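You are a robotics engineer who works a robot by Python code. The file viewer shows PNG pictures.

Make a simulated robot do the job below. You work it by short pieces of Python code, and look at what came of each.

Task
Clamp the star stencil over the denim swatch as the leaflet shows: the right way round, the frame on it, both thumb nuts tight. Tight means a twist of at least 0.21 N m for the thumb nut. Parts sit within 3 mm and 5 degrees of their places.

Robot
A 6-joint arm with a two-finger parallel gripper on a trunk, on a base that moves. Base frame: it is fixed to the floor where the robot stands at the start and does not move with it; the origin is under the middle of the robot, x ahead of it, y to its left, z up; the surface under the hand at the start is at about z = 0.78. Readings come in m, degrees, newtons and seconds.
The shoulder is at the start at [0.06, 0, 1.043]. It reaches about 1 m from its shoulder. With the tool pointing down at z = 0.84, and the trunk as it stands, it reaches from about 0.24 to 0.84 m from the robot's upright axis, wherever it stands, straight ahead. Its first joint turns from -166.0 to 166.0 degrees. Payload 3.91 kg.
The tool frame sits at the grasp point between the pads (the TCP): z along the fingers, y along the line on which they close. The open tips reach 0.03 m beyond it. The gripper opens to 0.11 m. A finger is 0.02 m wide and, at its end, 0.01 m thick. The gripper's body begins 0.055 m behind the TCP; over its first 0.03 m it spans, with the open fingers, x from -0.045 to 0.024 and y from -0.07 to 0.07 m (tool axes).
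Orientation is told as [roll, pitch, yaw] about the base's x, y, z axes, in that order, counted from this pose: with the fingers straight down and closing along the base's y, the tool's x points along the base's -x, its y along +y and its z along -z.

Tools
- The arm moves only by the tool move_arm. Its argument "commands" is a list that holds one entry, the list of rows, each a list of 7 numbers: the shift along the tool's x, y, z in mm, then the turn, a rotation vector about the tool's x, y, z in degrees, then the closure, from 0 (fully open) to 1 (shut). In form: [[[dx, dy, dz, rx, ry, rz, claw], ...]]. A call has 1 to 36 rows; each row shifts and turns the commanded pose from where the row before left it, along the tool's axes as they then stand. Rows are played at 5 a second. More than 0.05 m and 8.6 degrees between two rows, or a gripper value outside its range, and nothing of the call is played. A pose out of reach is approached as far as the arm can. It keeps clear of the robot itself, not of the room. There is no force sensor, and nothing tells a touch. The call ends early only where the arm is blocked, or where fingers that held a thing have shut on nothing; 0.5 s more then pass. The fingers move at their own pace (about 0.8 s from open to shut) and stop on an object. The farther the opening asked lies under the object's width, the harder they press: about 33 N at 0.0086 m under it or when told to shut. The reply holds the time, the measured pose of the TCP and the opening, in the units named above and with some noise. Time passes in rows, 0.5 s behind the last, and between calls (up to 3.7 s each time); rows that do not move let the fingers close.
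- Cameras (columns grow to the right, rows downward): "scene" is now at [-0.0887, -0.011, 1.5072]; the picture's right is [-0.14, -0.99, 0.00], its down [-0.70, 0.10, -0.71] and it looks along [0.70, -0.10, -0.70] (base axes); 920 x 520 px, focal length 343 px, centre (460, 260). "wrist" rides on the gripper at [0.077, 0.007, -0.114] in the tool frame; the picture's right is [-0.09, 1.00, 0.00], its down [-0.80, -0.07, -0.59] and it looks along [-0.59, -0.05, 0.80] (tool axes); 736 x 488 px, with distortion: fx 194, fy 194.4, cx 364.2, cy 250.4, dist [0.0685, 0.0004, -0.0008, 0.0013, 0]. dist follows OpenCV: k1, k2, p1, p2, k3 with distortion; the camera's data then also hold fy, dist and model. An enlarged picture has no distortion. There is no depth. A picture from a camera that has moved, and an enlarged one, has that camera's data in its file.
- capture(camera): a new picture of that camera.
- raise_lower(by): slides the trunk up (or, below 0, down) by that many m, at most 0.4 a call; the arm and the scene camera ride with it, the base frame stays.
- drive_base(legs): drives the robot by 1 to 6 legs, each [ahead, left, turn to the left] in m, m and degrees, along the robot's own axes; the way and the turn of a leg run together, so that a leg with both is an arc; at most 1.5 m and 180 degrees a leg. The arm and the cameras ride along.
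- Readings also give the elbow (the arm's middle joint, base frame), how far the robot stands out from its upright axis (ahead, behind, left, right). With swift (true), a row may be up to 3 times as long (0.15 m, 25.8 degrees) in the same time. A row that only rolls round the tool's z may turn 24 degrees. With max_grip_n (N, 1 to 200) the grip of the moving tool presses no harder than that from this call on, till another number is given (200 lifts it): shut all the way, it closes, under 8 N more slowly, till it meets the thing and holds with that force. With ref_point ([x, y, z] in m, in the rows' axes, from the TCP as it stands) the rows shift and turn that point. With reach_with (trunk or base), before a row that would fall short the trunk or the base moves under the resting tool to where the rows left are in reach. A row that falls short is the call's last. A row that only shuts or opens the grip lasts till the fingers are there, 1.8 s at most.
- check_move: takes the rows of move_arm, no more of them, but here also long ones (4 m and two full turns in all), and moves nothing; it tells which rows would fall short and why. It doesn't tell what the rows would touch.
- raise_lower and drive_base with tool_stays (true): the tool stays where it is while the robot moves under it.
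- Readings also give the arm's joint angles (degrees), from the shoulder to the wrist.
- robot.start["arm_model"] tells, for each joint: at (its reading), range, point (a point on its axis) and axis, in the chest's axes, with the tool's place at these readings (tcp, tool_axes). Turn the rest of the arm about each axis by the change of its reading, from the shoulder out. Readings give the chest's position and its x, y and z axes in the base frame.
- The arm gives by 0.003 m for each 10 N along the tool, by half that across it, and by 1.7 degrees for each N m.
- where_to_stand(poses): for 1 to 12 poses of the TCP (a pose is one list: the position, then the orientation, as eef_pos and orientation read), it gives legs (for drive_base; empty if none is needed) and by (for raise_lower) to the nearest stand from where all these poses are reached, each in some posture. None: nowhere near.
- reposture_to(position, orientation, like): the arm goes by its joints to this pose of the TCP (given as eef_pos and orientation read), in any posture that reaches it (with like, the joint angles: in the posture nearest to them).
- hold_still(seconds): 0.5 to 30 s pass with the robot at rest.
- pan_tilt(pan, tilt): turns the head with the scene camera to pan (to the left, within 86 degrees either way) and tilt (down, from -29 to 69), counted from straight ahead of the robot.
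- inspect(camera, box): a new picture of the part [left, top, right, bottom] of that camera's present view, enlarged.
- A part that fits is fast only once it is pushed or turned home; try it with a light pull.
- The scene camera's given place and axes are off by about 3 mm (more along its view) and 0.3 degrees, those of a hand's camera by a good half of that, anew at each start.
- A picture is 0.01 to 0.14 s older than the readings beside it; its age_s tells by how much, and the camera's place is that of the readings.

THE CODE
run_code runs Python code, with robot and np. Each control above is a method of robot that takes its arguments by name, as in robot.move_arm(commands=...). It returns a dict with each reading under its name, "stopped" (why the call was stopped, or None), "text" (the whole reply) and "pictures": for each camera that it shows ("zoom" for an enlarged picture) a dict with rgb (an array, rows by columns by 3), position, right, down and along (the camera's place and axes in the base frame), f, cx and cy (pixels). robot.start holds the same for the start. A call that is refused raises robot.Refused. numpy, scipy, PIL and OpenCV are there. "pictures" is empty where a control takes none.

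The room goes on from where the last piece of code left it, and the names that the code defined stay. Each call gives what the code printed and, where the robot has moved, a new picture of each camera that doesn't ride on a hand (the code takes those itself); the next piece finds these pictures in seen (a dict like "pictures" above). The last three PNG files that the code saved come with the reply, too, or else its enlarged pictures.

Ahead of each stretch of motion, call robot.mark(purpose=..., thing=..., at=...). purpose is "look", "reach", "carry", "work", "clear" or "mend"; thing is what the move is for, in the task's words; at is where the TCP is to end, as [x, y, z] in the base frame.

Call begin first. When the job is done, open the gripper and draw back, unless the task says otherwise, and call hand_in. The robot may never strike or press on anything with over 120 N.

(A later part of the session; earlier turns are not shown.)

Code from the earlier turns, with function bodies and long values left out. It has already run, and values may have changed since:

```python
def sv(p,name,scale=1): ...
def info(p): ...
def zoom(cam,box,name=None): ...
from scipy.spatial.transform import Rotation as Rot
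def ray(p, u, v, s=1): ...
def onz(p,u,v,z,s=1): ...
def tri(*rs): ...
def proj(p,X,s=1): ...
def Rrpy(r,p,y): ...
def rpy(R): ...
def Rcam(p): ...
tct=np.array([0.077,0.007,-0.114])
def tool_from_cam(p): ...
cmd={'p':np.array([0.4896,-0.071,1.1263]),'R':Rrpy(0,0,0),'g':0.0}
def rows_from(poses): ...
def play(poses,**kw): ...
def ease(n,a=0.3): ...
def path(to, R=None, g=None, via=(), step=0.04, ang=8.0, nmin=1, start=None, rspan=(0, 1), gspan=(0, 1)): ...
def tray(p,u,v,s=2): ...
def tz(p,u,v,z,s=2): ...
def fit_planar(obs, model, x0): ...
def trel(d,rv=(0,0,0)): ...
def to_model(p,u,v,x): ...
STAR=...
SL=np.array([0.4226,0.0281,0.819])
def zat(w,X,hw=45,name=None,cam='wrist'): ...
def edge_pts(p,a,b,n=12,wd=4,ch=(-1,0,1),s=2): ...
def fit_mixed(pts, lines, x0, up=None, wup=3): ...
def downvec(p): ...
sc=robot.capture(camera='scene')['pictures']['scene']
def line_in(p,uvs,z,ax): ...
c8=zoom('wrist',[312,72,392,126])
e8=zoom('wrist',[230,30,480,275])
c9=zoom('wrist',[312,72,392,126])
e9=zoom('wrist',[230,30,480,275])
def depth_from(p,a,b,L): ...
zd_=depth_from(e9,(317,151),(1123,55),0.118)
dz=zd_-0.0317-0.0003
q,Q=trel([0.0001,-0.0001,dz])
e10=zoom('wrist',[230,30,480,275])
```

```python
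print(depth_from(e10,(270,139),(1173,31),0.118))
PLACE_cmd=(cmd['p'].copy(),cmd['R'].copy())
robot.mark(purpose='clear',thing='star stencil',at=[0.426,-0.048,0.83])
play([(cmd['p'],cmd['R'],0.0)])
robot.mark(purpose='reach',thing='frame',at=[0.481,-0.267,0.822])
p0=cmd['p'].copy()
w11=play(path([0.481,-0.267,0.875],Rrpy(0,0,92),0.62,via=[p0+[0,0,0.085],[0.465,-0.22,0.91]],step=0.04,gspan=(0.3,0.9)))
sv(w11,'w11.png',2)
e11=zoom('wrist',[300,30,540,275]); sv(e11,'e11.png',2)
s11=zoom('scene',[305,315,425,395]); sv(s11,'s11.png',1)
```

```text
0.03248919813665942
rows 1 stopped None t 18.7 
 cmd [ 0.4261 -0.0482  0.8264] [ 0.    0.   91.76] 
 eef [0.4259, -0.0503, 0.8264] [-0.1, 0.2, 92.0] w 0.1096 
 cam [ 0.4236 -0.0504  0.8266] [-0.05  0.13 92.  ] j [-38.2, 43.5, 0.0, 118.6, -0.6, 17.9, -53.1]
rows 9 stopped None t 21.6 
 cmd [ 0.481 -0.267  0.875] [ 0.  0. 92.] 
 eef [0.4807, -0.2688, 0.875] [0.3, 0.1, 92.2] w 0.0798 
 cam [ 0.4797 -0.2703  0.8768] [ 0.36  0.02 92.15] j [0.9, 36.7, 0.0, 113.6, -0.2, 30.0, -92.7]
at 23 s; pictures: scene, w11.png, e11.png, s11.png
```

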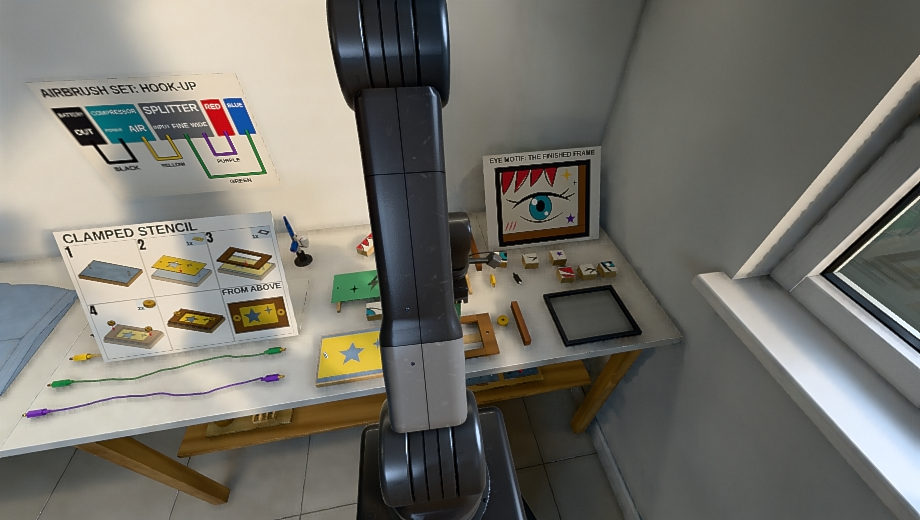

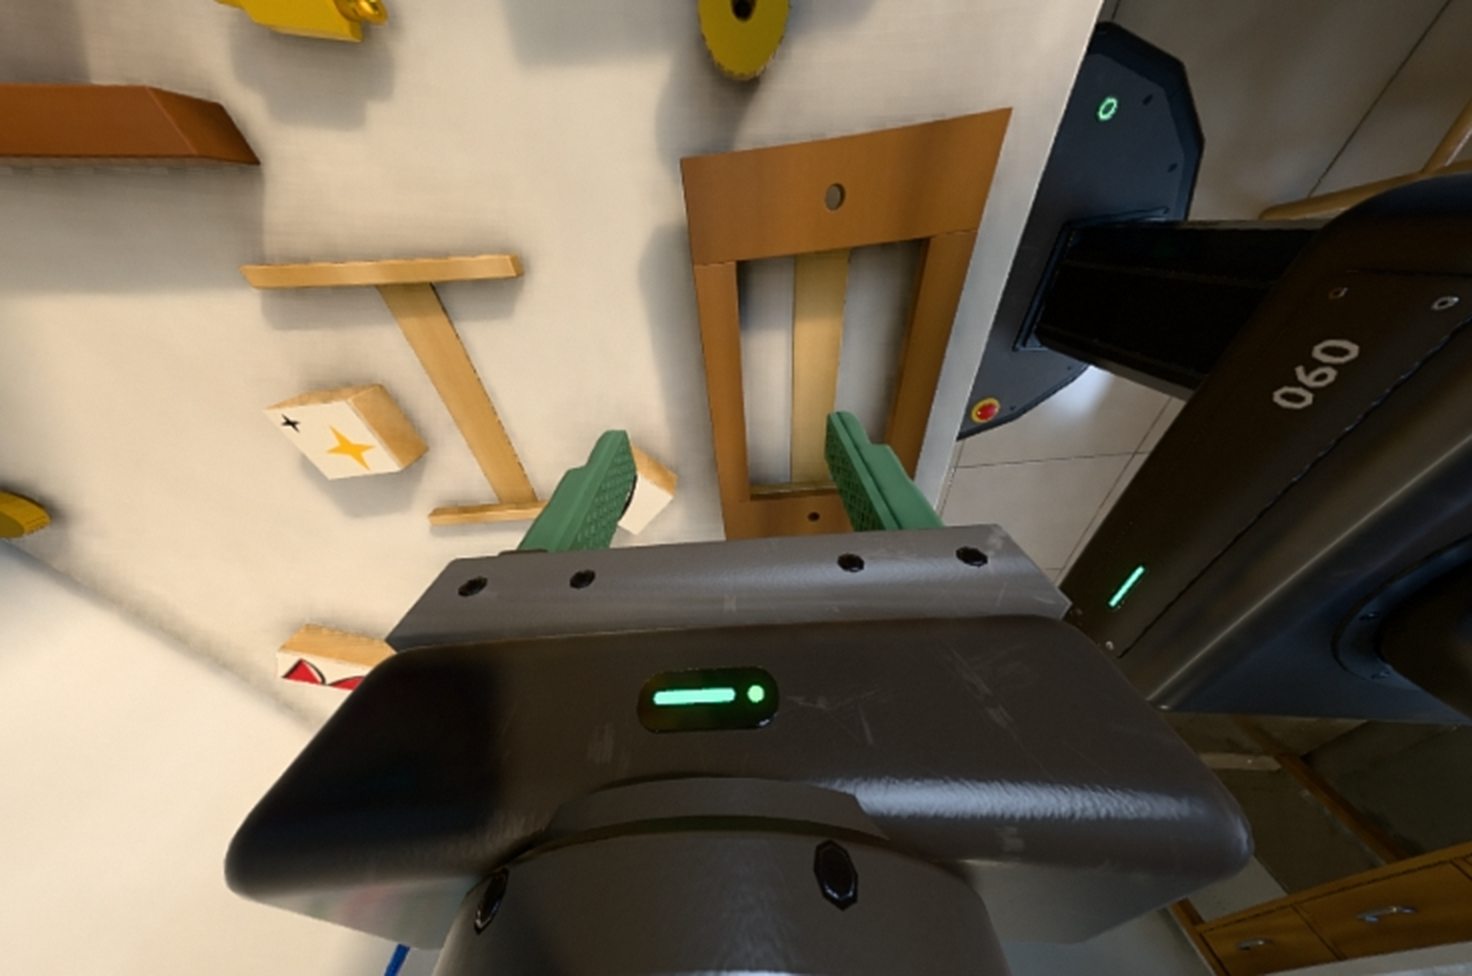

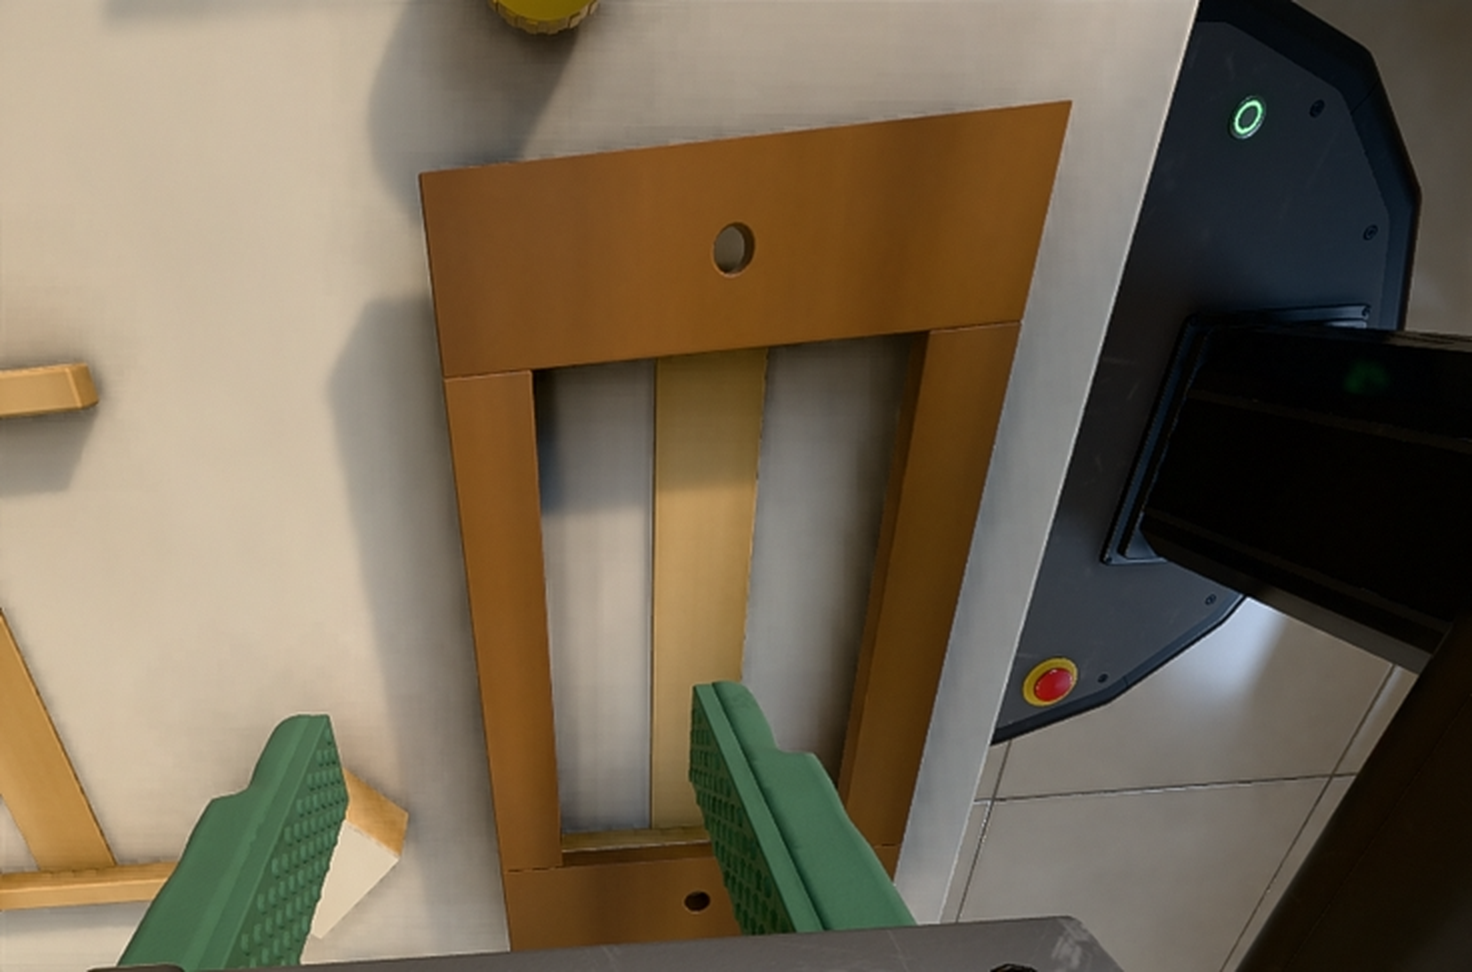

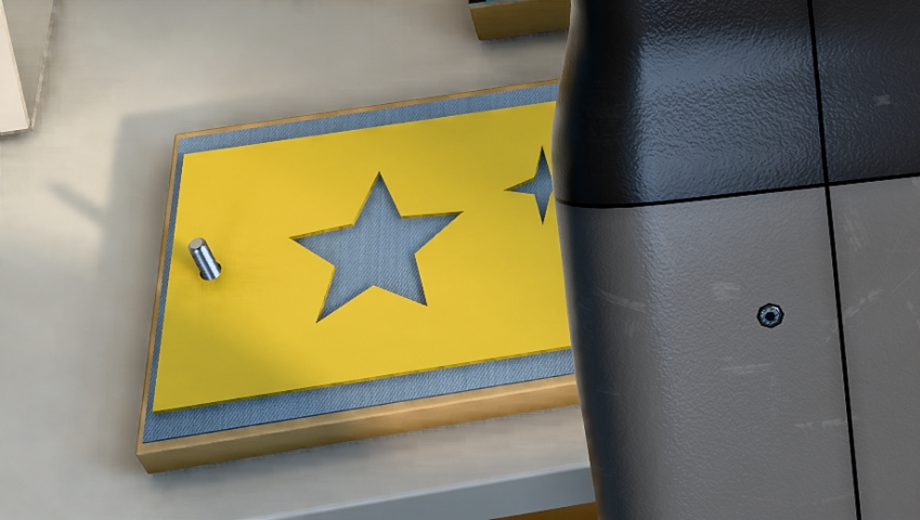

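```python
obs=[(e11,418,173),(e11,1072,100),(e11,734,249),(e11,697,901),(e11,531,370),(e11,930,331),(e11,562,866)]
FM=[(0.094,-0.057,0),(0.094,0.057,0),(0.078,0,0),(-0.078,0,0),(0.062,-0.039,0),(0.062,0.039,0),(-0.062,-0.039,0)]
xf,e=fit_planar(obs,FM,[0,0.048,0.08,0,0,0]); print(xf[:3],np.degrees(xf[3:]),e)
print(np.array([to_model(*o,xf) for o in obs]))
a=tz(e11,620,862,xf[2]); d=tray(e11,620,847); t=(a[0]-tct[0])/d[0]; print('thick',(tct+t*d)[2]-xf[2])
a=tz(e11,930,331,xf[2]); d=tray(e11,914,332); t=(a[1]-tct[1])/d[1]; print('thick',(tct+t*d)[2]-xf[2])
print('hole',np.linalg.norm(to_model(e11,713,251,xf)-to_model(e11,755,247,xf)))
print('block corner',tz(e11,408,812,xf[2]+0.018),tz(e11,345,770,xf[2]+0.018))
w=robot.capture(camera='wrist')['pictures']['wrist']; sv(w,'w.png',1)
n11=zoom('wrist',[320,0,430,70]); sv(n11,'n11.png',1)
```

```text
[-0.0036  0.047   0.0795] [-0.115  -0.1597  0.2438] 0.3160669331614546
[[ 0.0939 -0.057   0.    ]
 [ 0.094   0.0567  0.    ]
 [ 0.0781  0.0002  0.    ]
 [-0.078   0.0002  0.    ]
 [ 0.0619 -0.0391  0.    ]
 [ 0.0619  0.0393  0.    ]
 [-0.0618 -0.0392  0.    ]]
thick 0.007449087347247418
thick 0.007813449944817502
hole 0.007777820594154062
block corner [-0.0544 -0.0376  0.0975] [-0.0384 -0.0534  0.0975]
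at 24 s; pictures: w.png, n11.png
```

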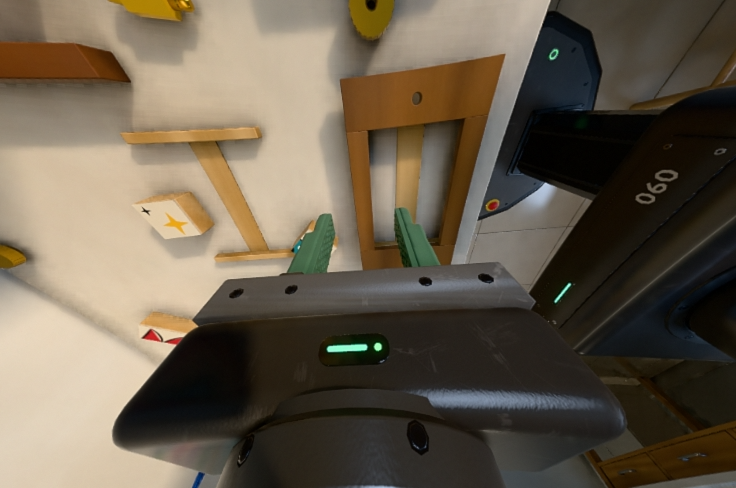

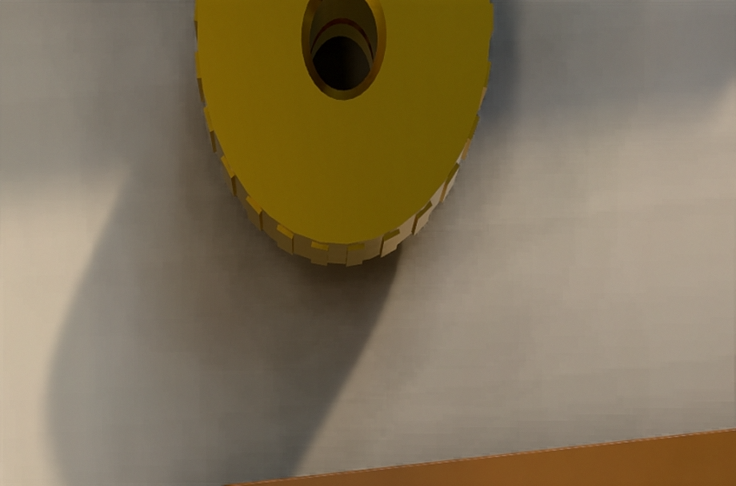

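```python
q,Q=trel([-0.0034,-0.0007,0.0549])
ps=path(q,Q,0.66,step=0.018)
ps+=[(q,Q,0.66),(q,Q,1.0)]
w12=play(ps,max_grip_n=200)
e12=zoom('wrist',[300,10,600,275]); sv(e12,'e12.png',2)
```

```text
rows 6 stopped None t 25.5 
 cmd [ 0.4816 -0.2636  0.8201] [ 0.  0. 92.] 
 eef [0.4814, -0.2661, 0.8195] [0.3, 0.1, 92.2] w 0.0171 
 cam [ 0.4805 -0.2664  0.8212] [ 0.31  0.12 92.15] j [0.2, 45.6, 0.0, 113.9, -0.4, 20.8, -91.9]
at 26 s; pictures: scene, e12.png
```

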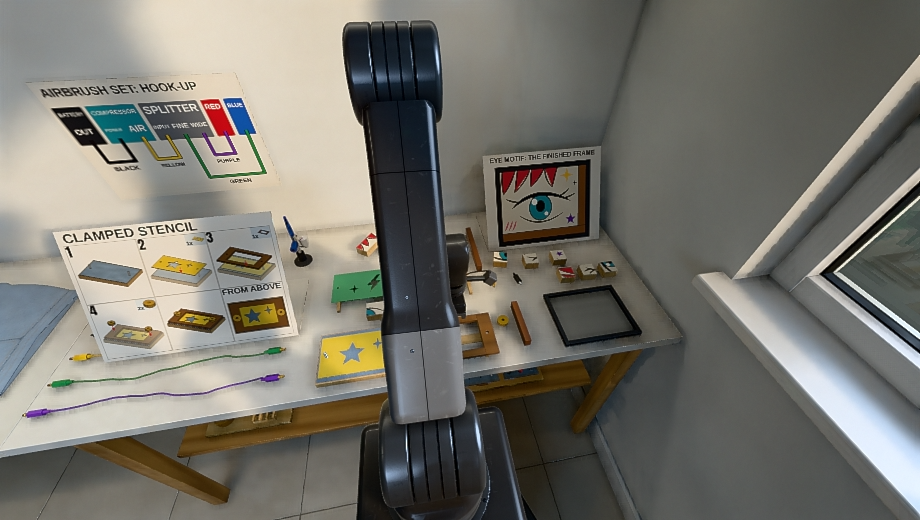

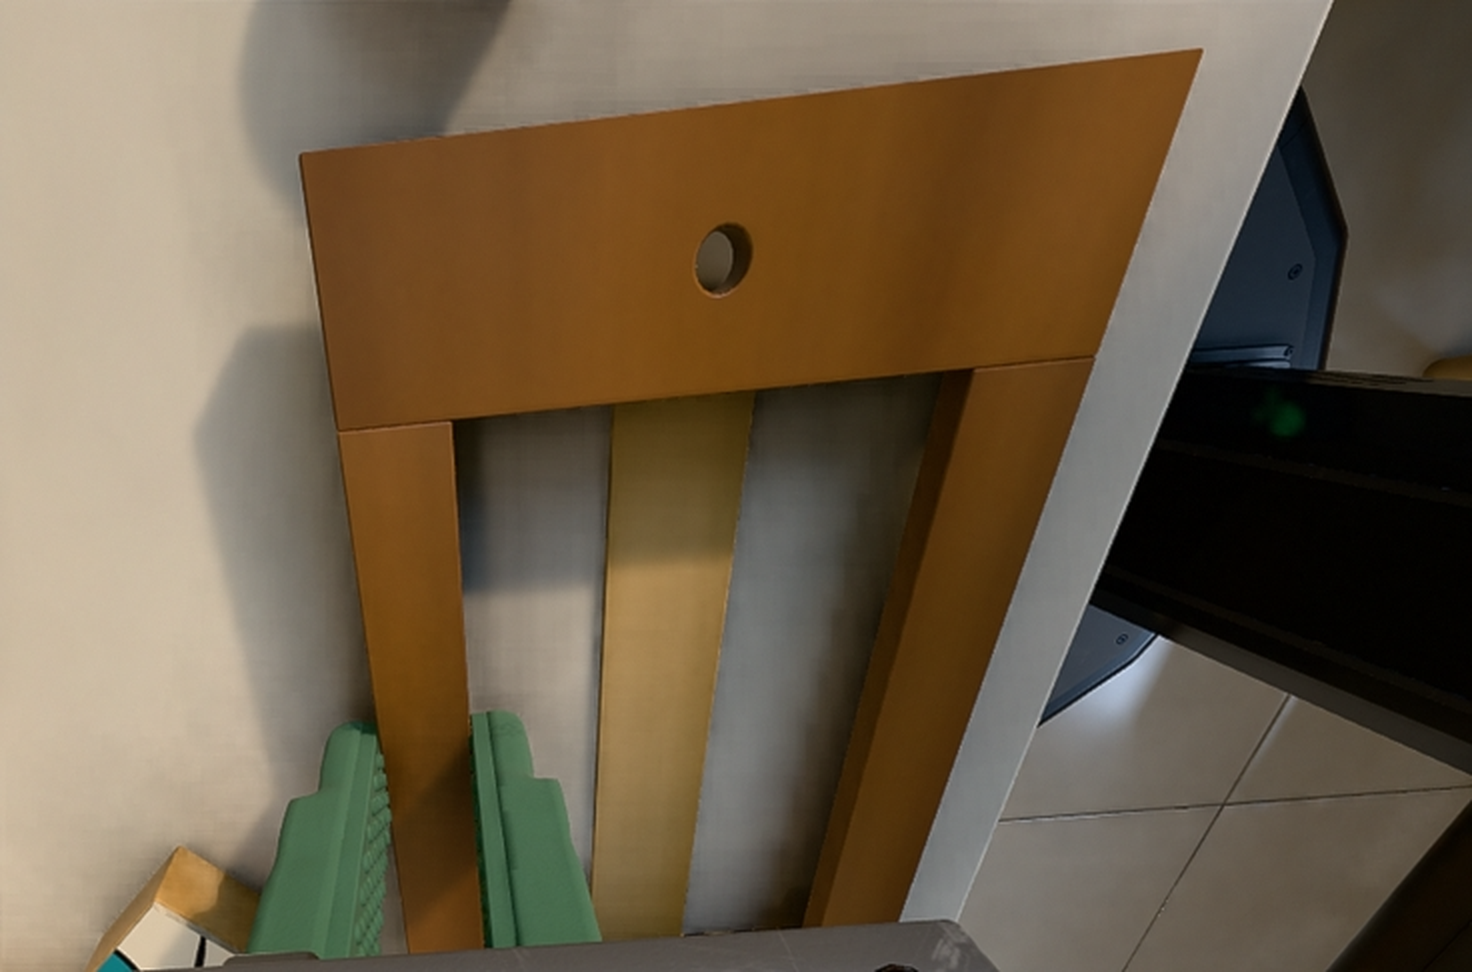

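```python
robot.mark(purpose='carry',thing='frame',at=[0.474,-0.047,0.828])
p0=cmd['p'].copy()
w13=play(path([0.475,-0.075,0.864],Rrpy(0,0,91.9),via=[p0+[0,0,0.06],[0.478,-0.17,0.885]],step=0.035))
e13=zoom('wrist',[300,10,600,275]); sv(e13,'e13.png',2)
c13=zat(w13,[0.4268,-0.1284,0.8185],50,'c13.png')
s13=zoom('scene',[290,315,390,395]); sv(s13,'s13.png',1)
```

```text
rows 8 stopped None t 27.6 
 cmd [ 0.475 -0.075  0.864] [ 0.   0.  91.9] 
 eef [0.4755, -0.0766, 0.8644] [0.1, 0.0, 92.0] w 0.0171 
 cam [ 0.4743 -0.0756  0.8646] [ 0.08 -0.1  92.01] j [-29.7, 38.9, 0.0, 112.5, 0.1, 28.6, -62.4]
at 28 s; pictures: scene, e13.png, c13.png, s13.png
```

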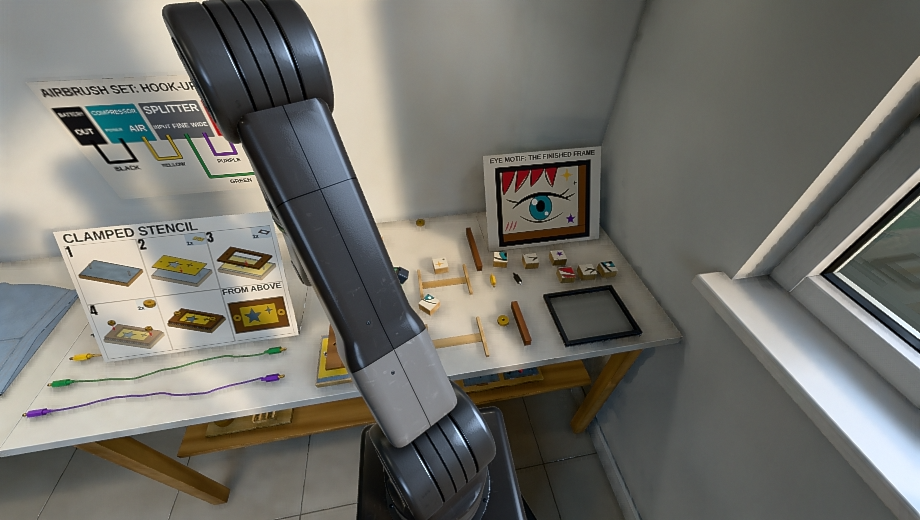

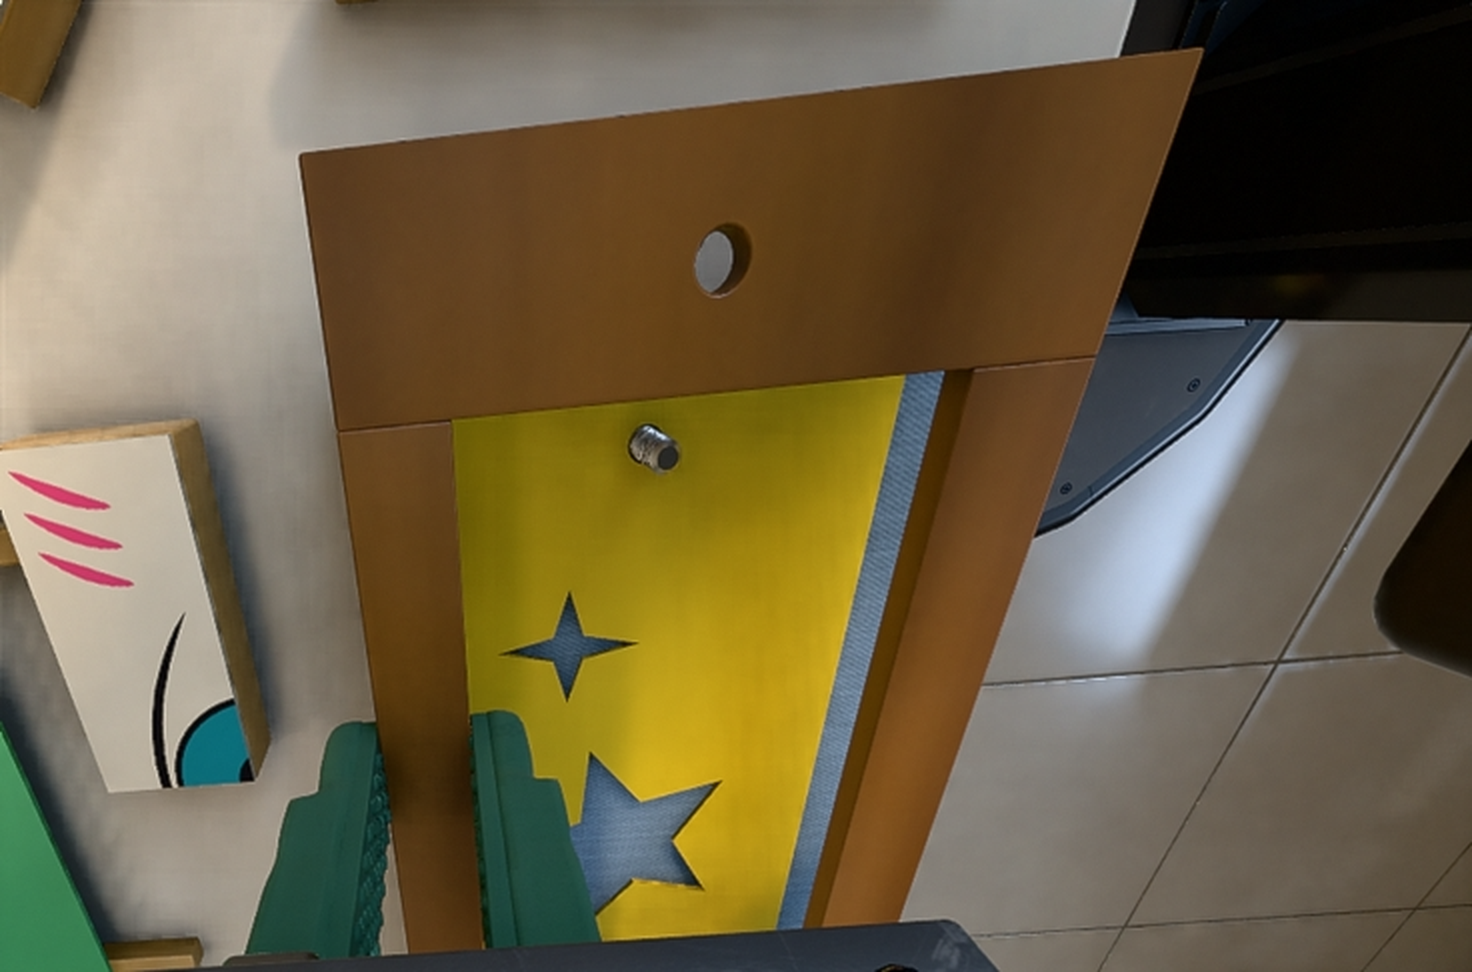

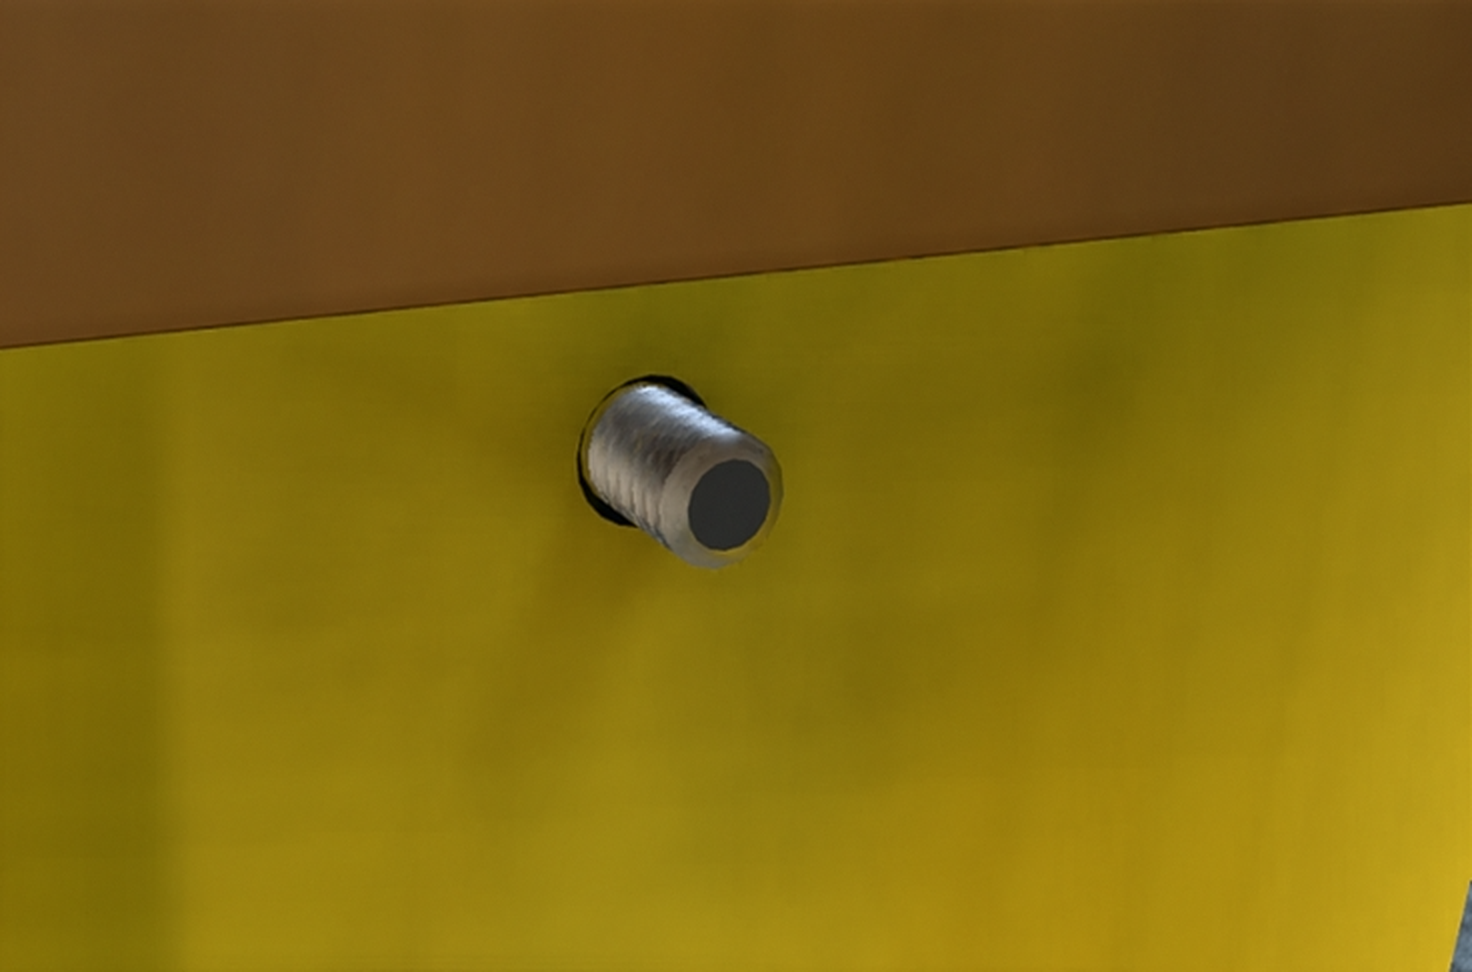

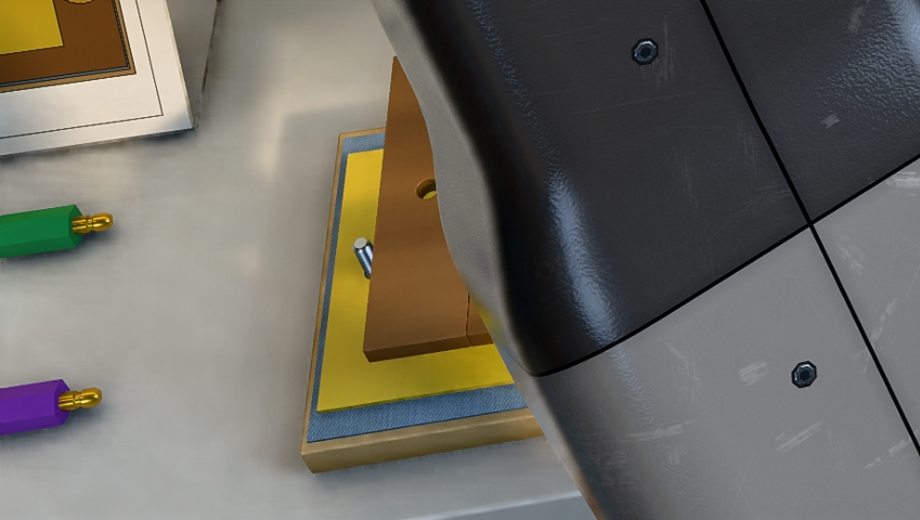

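```python
pts=[(e13,299,154,FM[0]),(e13,1203,48,FM[1]),(e13,723,260,FM[2]),(e13,452,420,FM[4]),(e13,974,368,FM[5])]
lines=[(e13,edge_pts(e13,(300,160),(375,715),ch=(0,0,1),wd=3),1,-0.057,0),(e12,edge_pts(e12,(1202,52),(900,918),ch=(0,0,1),wd=3),1,0.057,0),(e13,edge_pts(e13,(452,425),(470,710),ch=(0,1,0),wd=3),1,-0.039,0.0)]
xF,e=fit_mixed(pts,lines[:2],[0,0.048,0.024,0,0,0]); print('frame',xF[:3],np.degrees(xF[3:]),e)
pts=[(e13,*uv,STAR[i]) for i,uv in enumerate([(570,590),(640,643),(567,704),(498,655),(590,751),(723,780),(704,891)])]
lines=[(e13,edge_pts(e13,(905,376),(776,928),ch=(0,1,-1),wd=3),1,0.05,0)]
xS,e=fit_mixed(pts,lines,[-0.03,0.048,0.065,0,0,0],up=downvec(w13),wup=2); print('stencil',xS[:3],np.degrees(xS[3:]),e)
def app(x,m): return x[:3]+Rot.from_rotvec(x[3:]).apply(m)
zs=app(xS,[0.078,0,-0.019]); print('stud by stencil',zs,'seen',tz(c13,729,505,zs[2]))
print('frame hole bottom',app(xF,[0.078,0,0.008]),app(xF,[-0.078,0,0.008]),'left stud',app(xS,[-0.078,0,-0.019]))
```

```text
frame [0.0002 0.0476 0.0238] [ 0.7207 -0.2198  0.1787] 0.485915741928411
stencil [-0.0284  0.0484  0.0678] [0.1166 0.053  0.4034] 0.4126984623273322
stud by stencil [0.0496 0.049  0.0487] seen [0.0498 0.0488 0.0487]
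frame hole bottom [0.0781 0.0477 0.0321] [-0.0779  0.0472  0.0315] left stud [-0.1064  0.0479  0.0489]
at 28 s; pictures: none, as the robot has not moved
```

```python
q,Q=trel([-0.0283,0.0010,0.0145])
w14=play(path(q,Q,via=[trel([-0.026,0.001,0.004])[0]],step=0.012))
e14=zoom('wrist',[300,10,600,275]); sv(e14,'e14.png',2)
c14=zoom('wrist',[395,62,485,122]); sv(c14,'c14.png',2)
s14=zoom('scene',[290,315,390,395]); sv(s14,'s14.png',2)
```

```text
rows 4 stopped None t 28.6 
 cmd [ 0.4731 -0.0467  0.8495] [ 0.   0.  91.9] 
 eef [0.471, -0.0476, 0.8486] [0.1, 0.0, 92.0] w 0.0171 
 cam [ 0.472  -0.0477  0.8499] [ 0.08 -0.07 92.09] j [-33.7, 41.6, 0.0, 111.3, 0.1, 27.2, -58.4]
at 29 s; pictures: scene, e14.png, c14.png, s14.png
```

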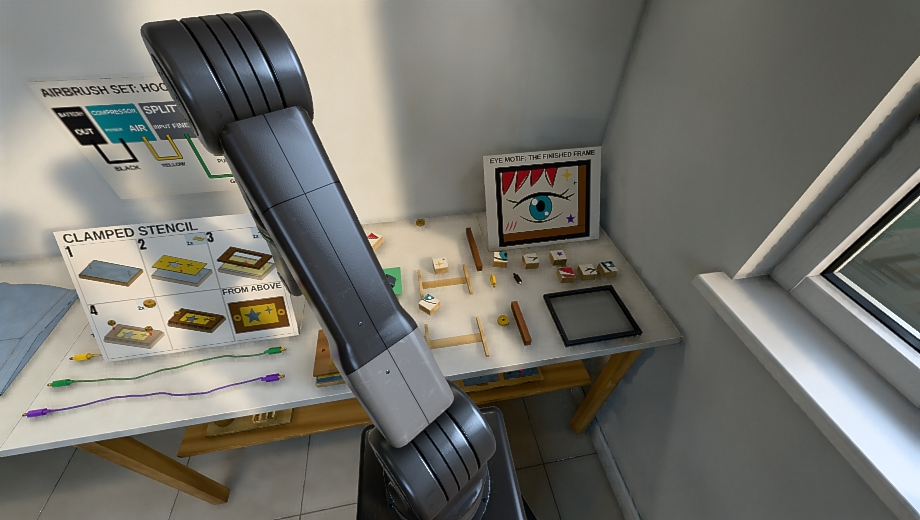

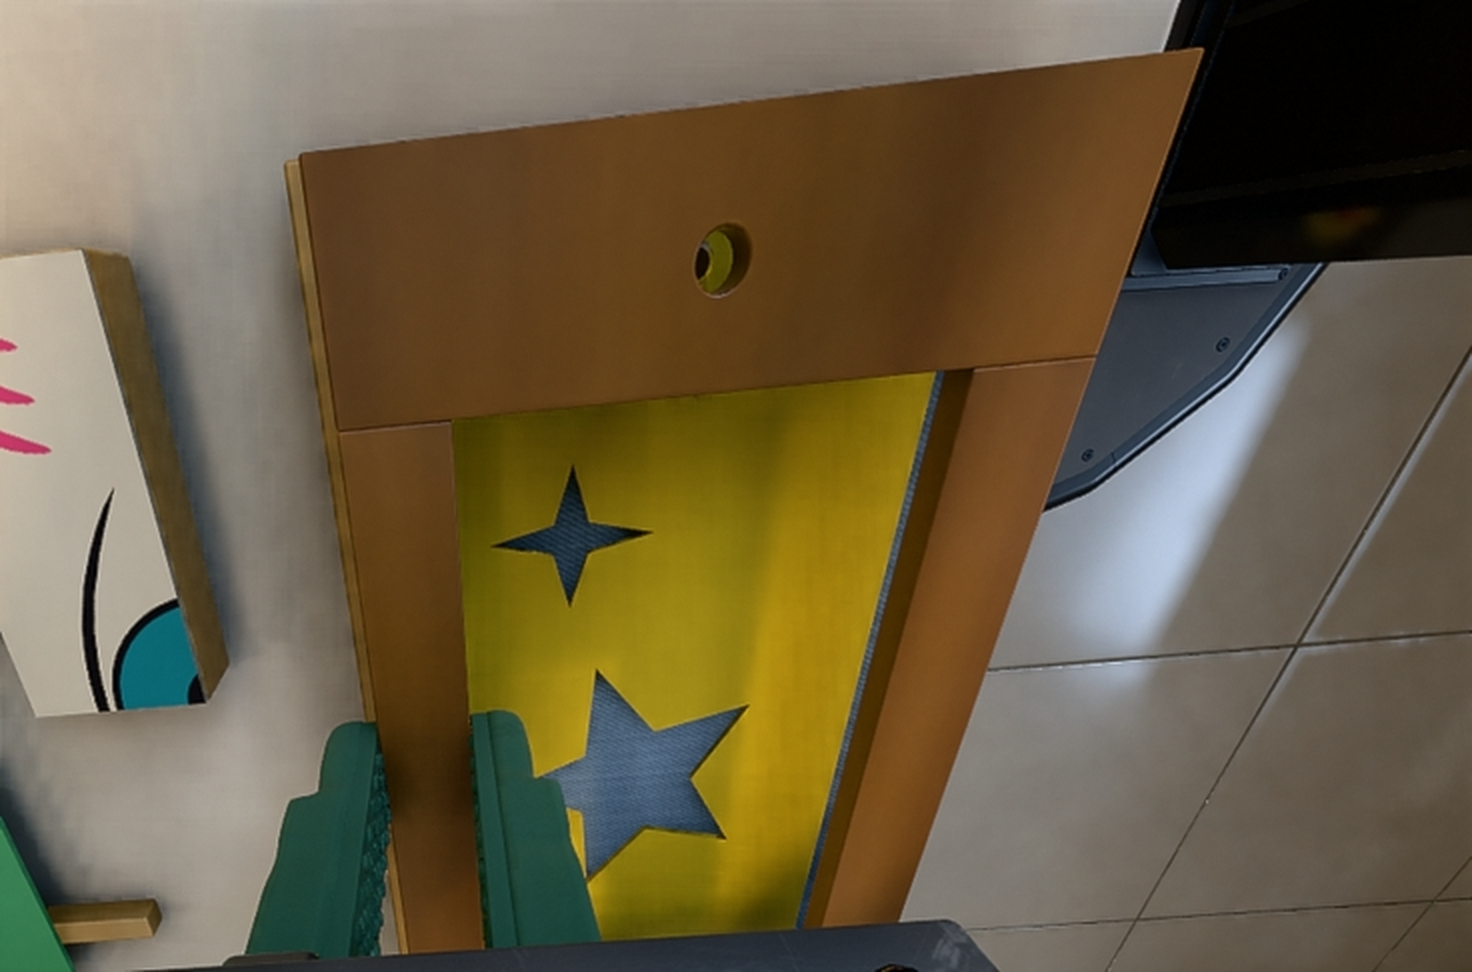

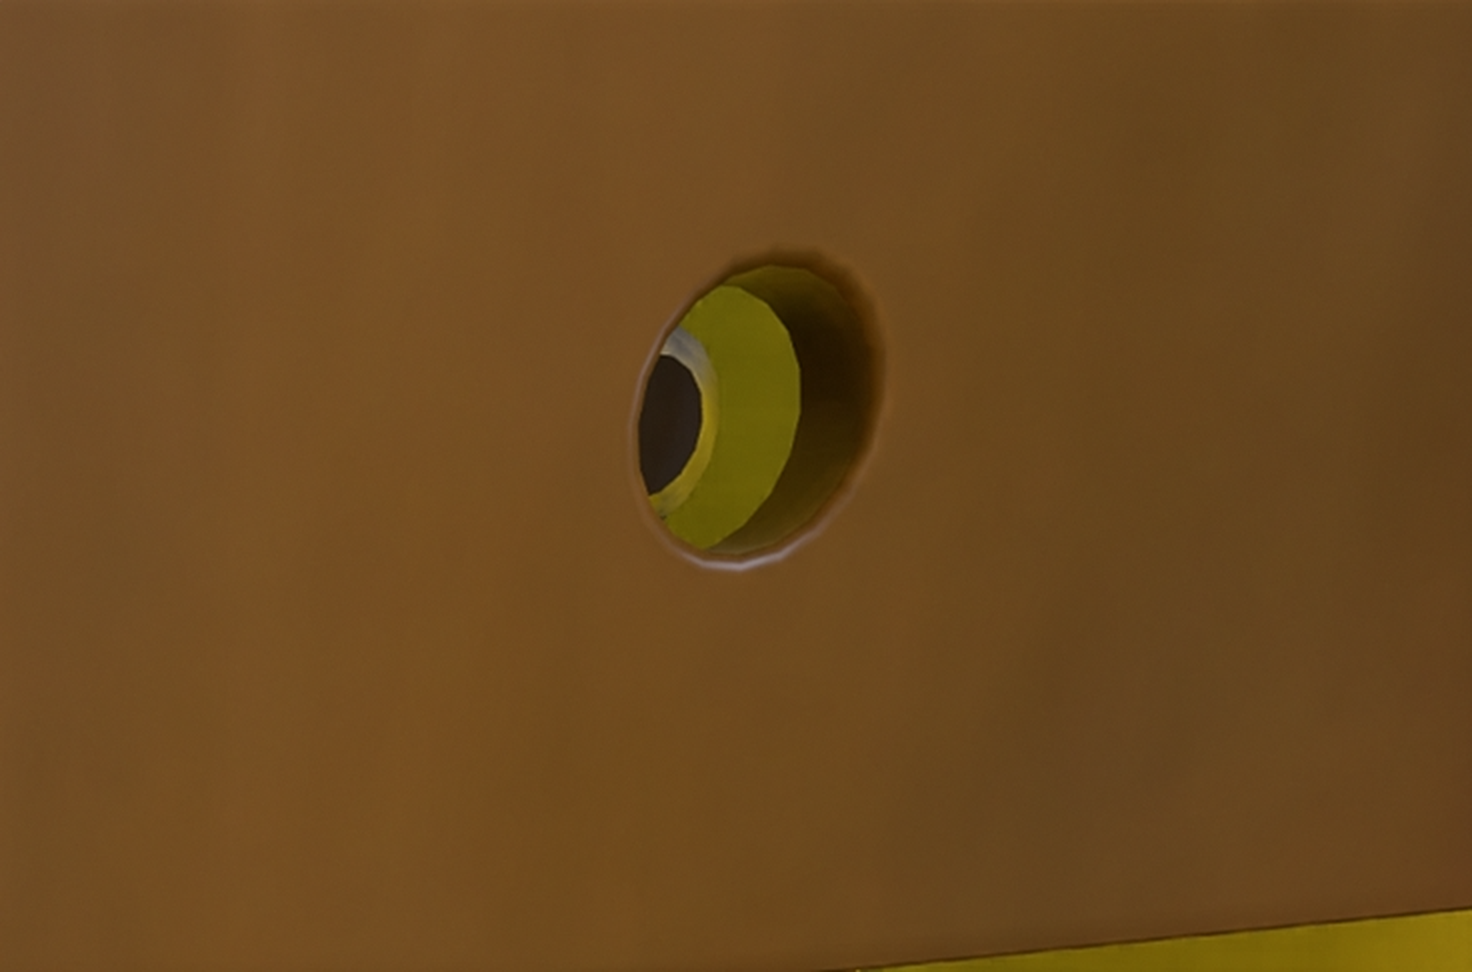

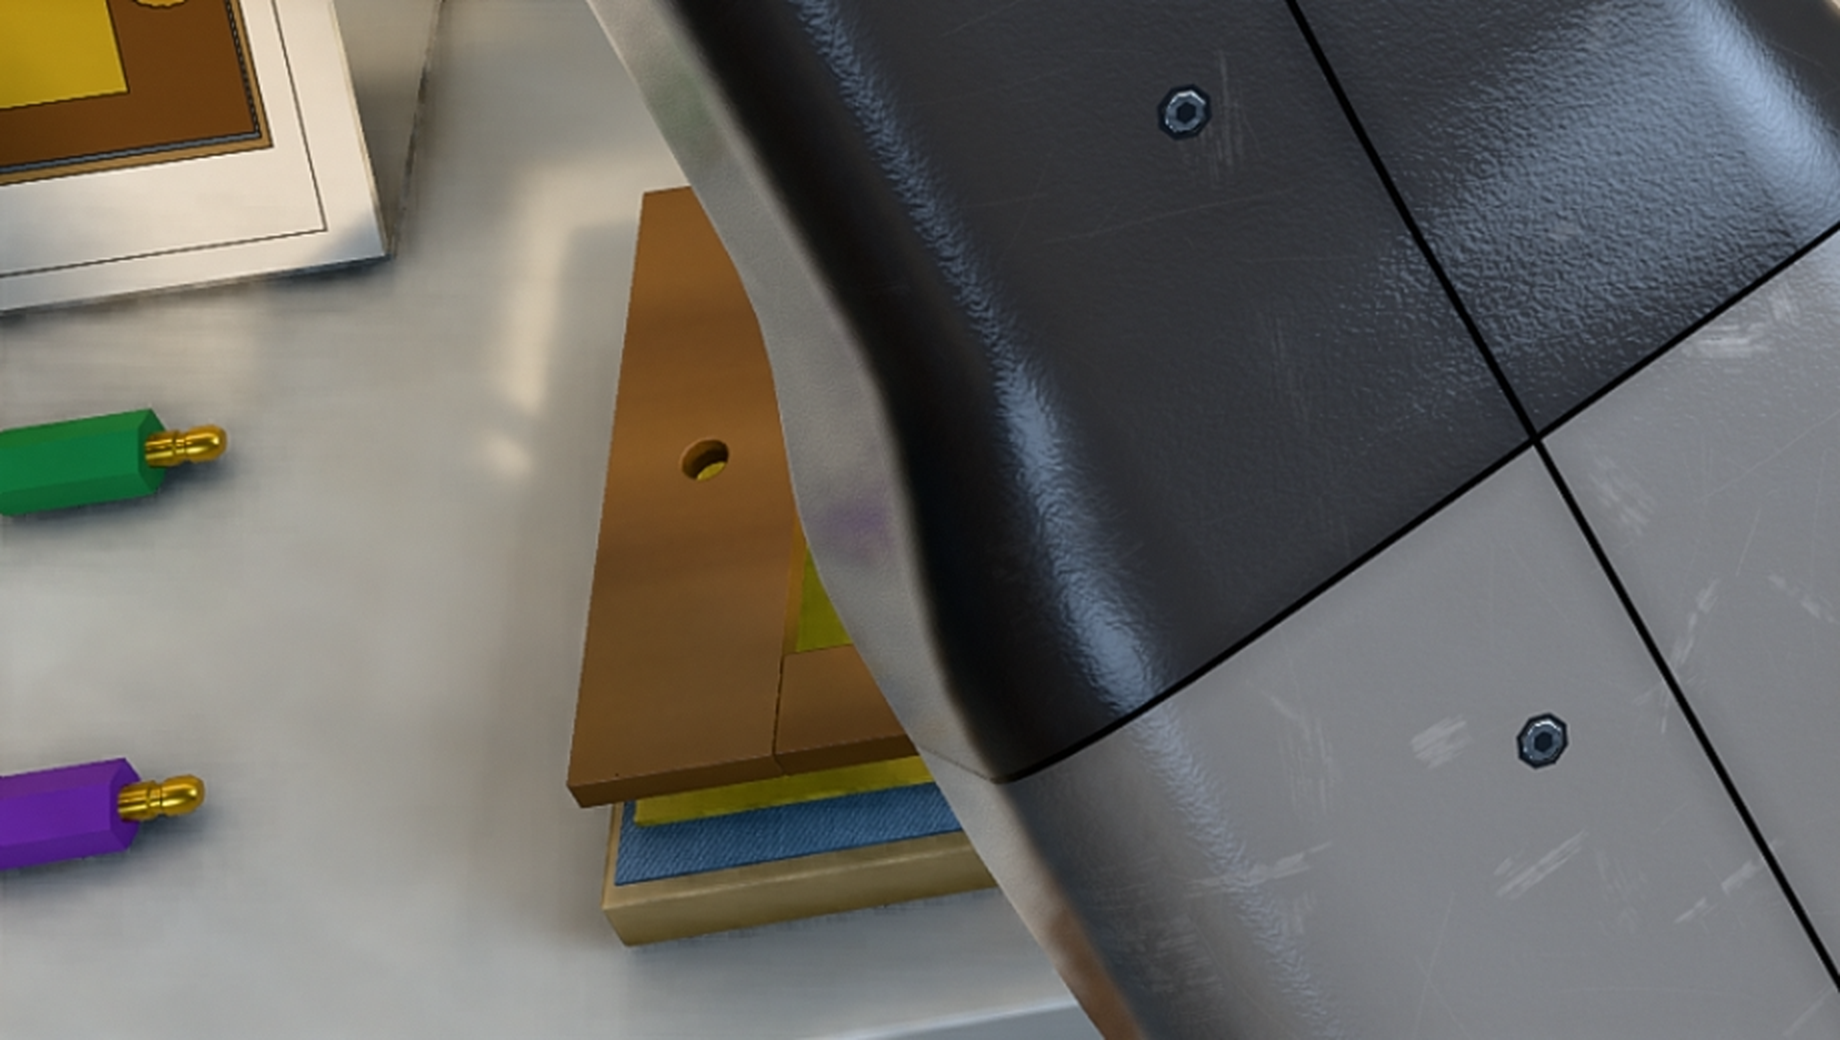

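```python
pts=[(e14,*uv,STAR[i]) for i,uv in enumerate([(573,463),(654,532),(570,607),(491,547),(597,668),(750,704),(727,840)])]
lines=[(e14,edge_pts(e14,(936,373),(795,927),ch=(0,1,-1),wd=2),1,0.05,0)]
xS,e=fit_mixed(pts,lines,[0,0.048,0.055,0,0,0],up=downvec(w14),wup=2); print('stencil',xS[:3],np.degrees(xS[3:]),e)
zs=app(xS,[0.078,0,-0.019]); print('stud by stencil',zs,'seen',tz(c14,645,425,zs[2]),'hole',tz(c14,759,410,0.0241),tz(c14,693,418,0.0321))
print('left stud',app(xS,[-0.078,0,-0.019]))
k,sd=line_in(e14,edge_pts(e14,(284,165),(362,718),n=25,wd=2,ch=(0,0,1)),0.057,1); print('board edge',np.degrees(k[0]),k[1],sd)
k,sd=line_in(e13,edge_pts(e13,(300,160),(375,715),n=25,wd=3,ch=(0,0,1)),0.024,1); print('frame edge',np.degrees(k[0]),k[1],sd)
for dz_ in (0.009,0.010,0.011): print('scene: hole - stud',onz(s14,705,460,0.8185+dz_,2)-onz(s13,361,244,0.8185))
```

```text
stencil [-0.0001  0.0467  0.0535] [ 0.0287 -0.1166  0.3776] 1.2325015839401223
stud by stencil [0.078  0.0472 0.0347] seen [0.0782 0.0471 0.0347] hole [0.0782 0.0479 0.0241] [0.0782 0.048  0.0321]
left stud [-0.078   0.0462  0.0344]
board edge 0.17992500967316416 -0.01611284071061032 0.03769546939988616
frame edge 0.27600120556877605 -0.009679674491114926 0.0183651681449968
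scene: hole - stud [0.0004 0.0007 0.009 ]
scene: hole - stud [-0.0002  0.0003  0.01  ]
scene: hole - stud [-0.0009 -0.      0.011 ]
at 29 s; pictures: none, as the robot has not moved
```

```python
q,Q=trel([0.0,-0.0007,0.0125])
w15=play(path(q,Q,via=[trel([0,-0.0009,0.0005])[0],trel([0,-0.0007,0.002])[0]],nmin=5))
e15=zoom('wrist',[300,10,600,275]); sv(e15,'e15.png',2)
c15=zoom('wrist',[395,62,485,122]); sv(c15,'c15.png',1)
s15=zoom('scene',[290,315,390,395]); sv(s15,'s15.png',1)
```

```text
rows 5 stopped None t 29.8 
 cmd [ 0.4738 -0.0467  0.837 ] [ 0.   0.  91.9] 
 eef [0.4729, -0.0487, 0.8367] [0.1, 0.0, 92.0] w 0.0171 
 cam [ 0.4724 -0.0474  0.8385] [ 0.17 -0.19 92.01] j [-33.6, 43.6, 0.0, 111.1, 0.1, 25.4, -58.5]
at 30 s; pictures: scene, e15.png, c15.png, s15.png
```

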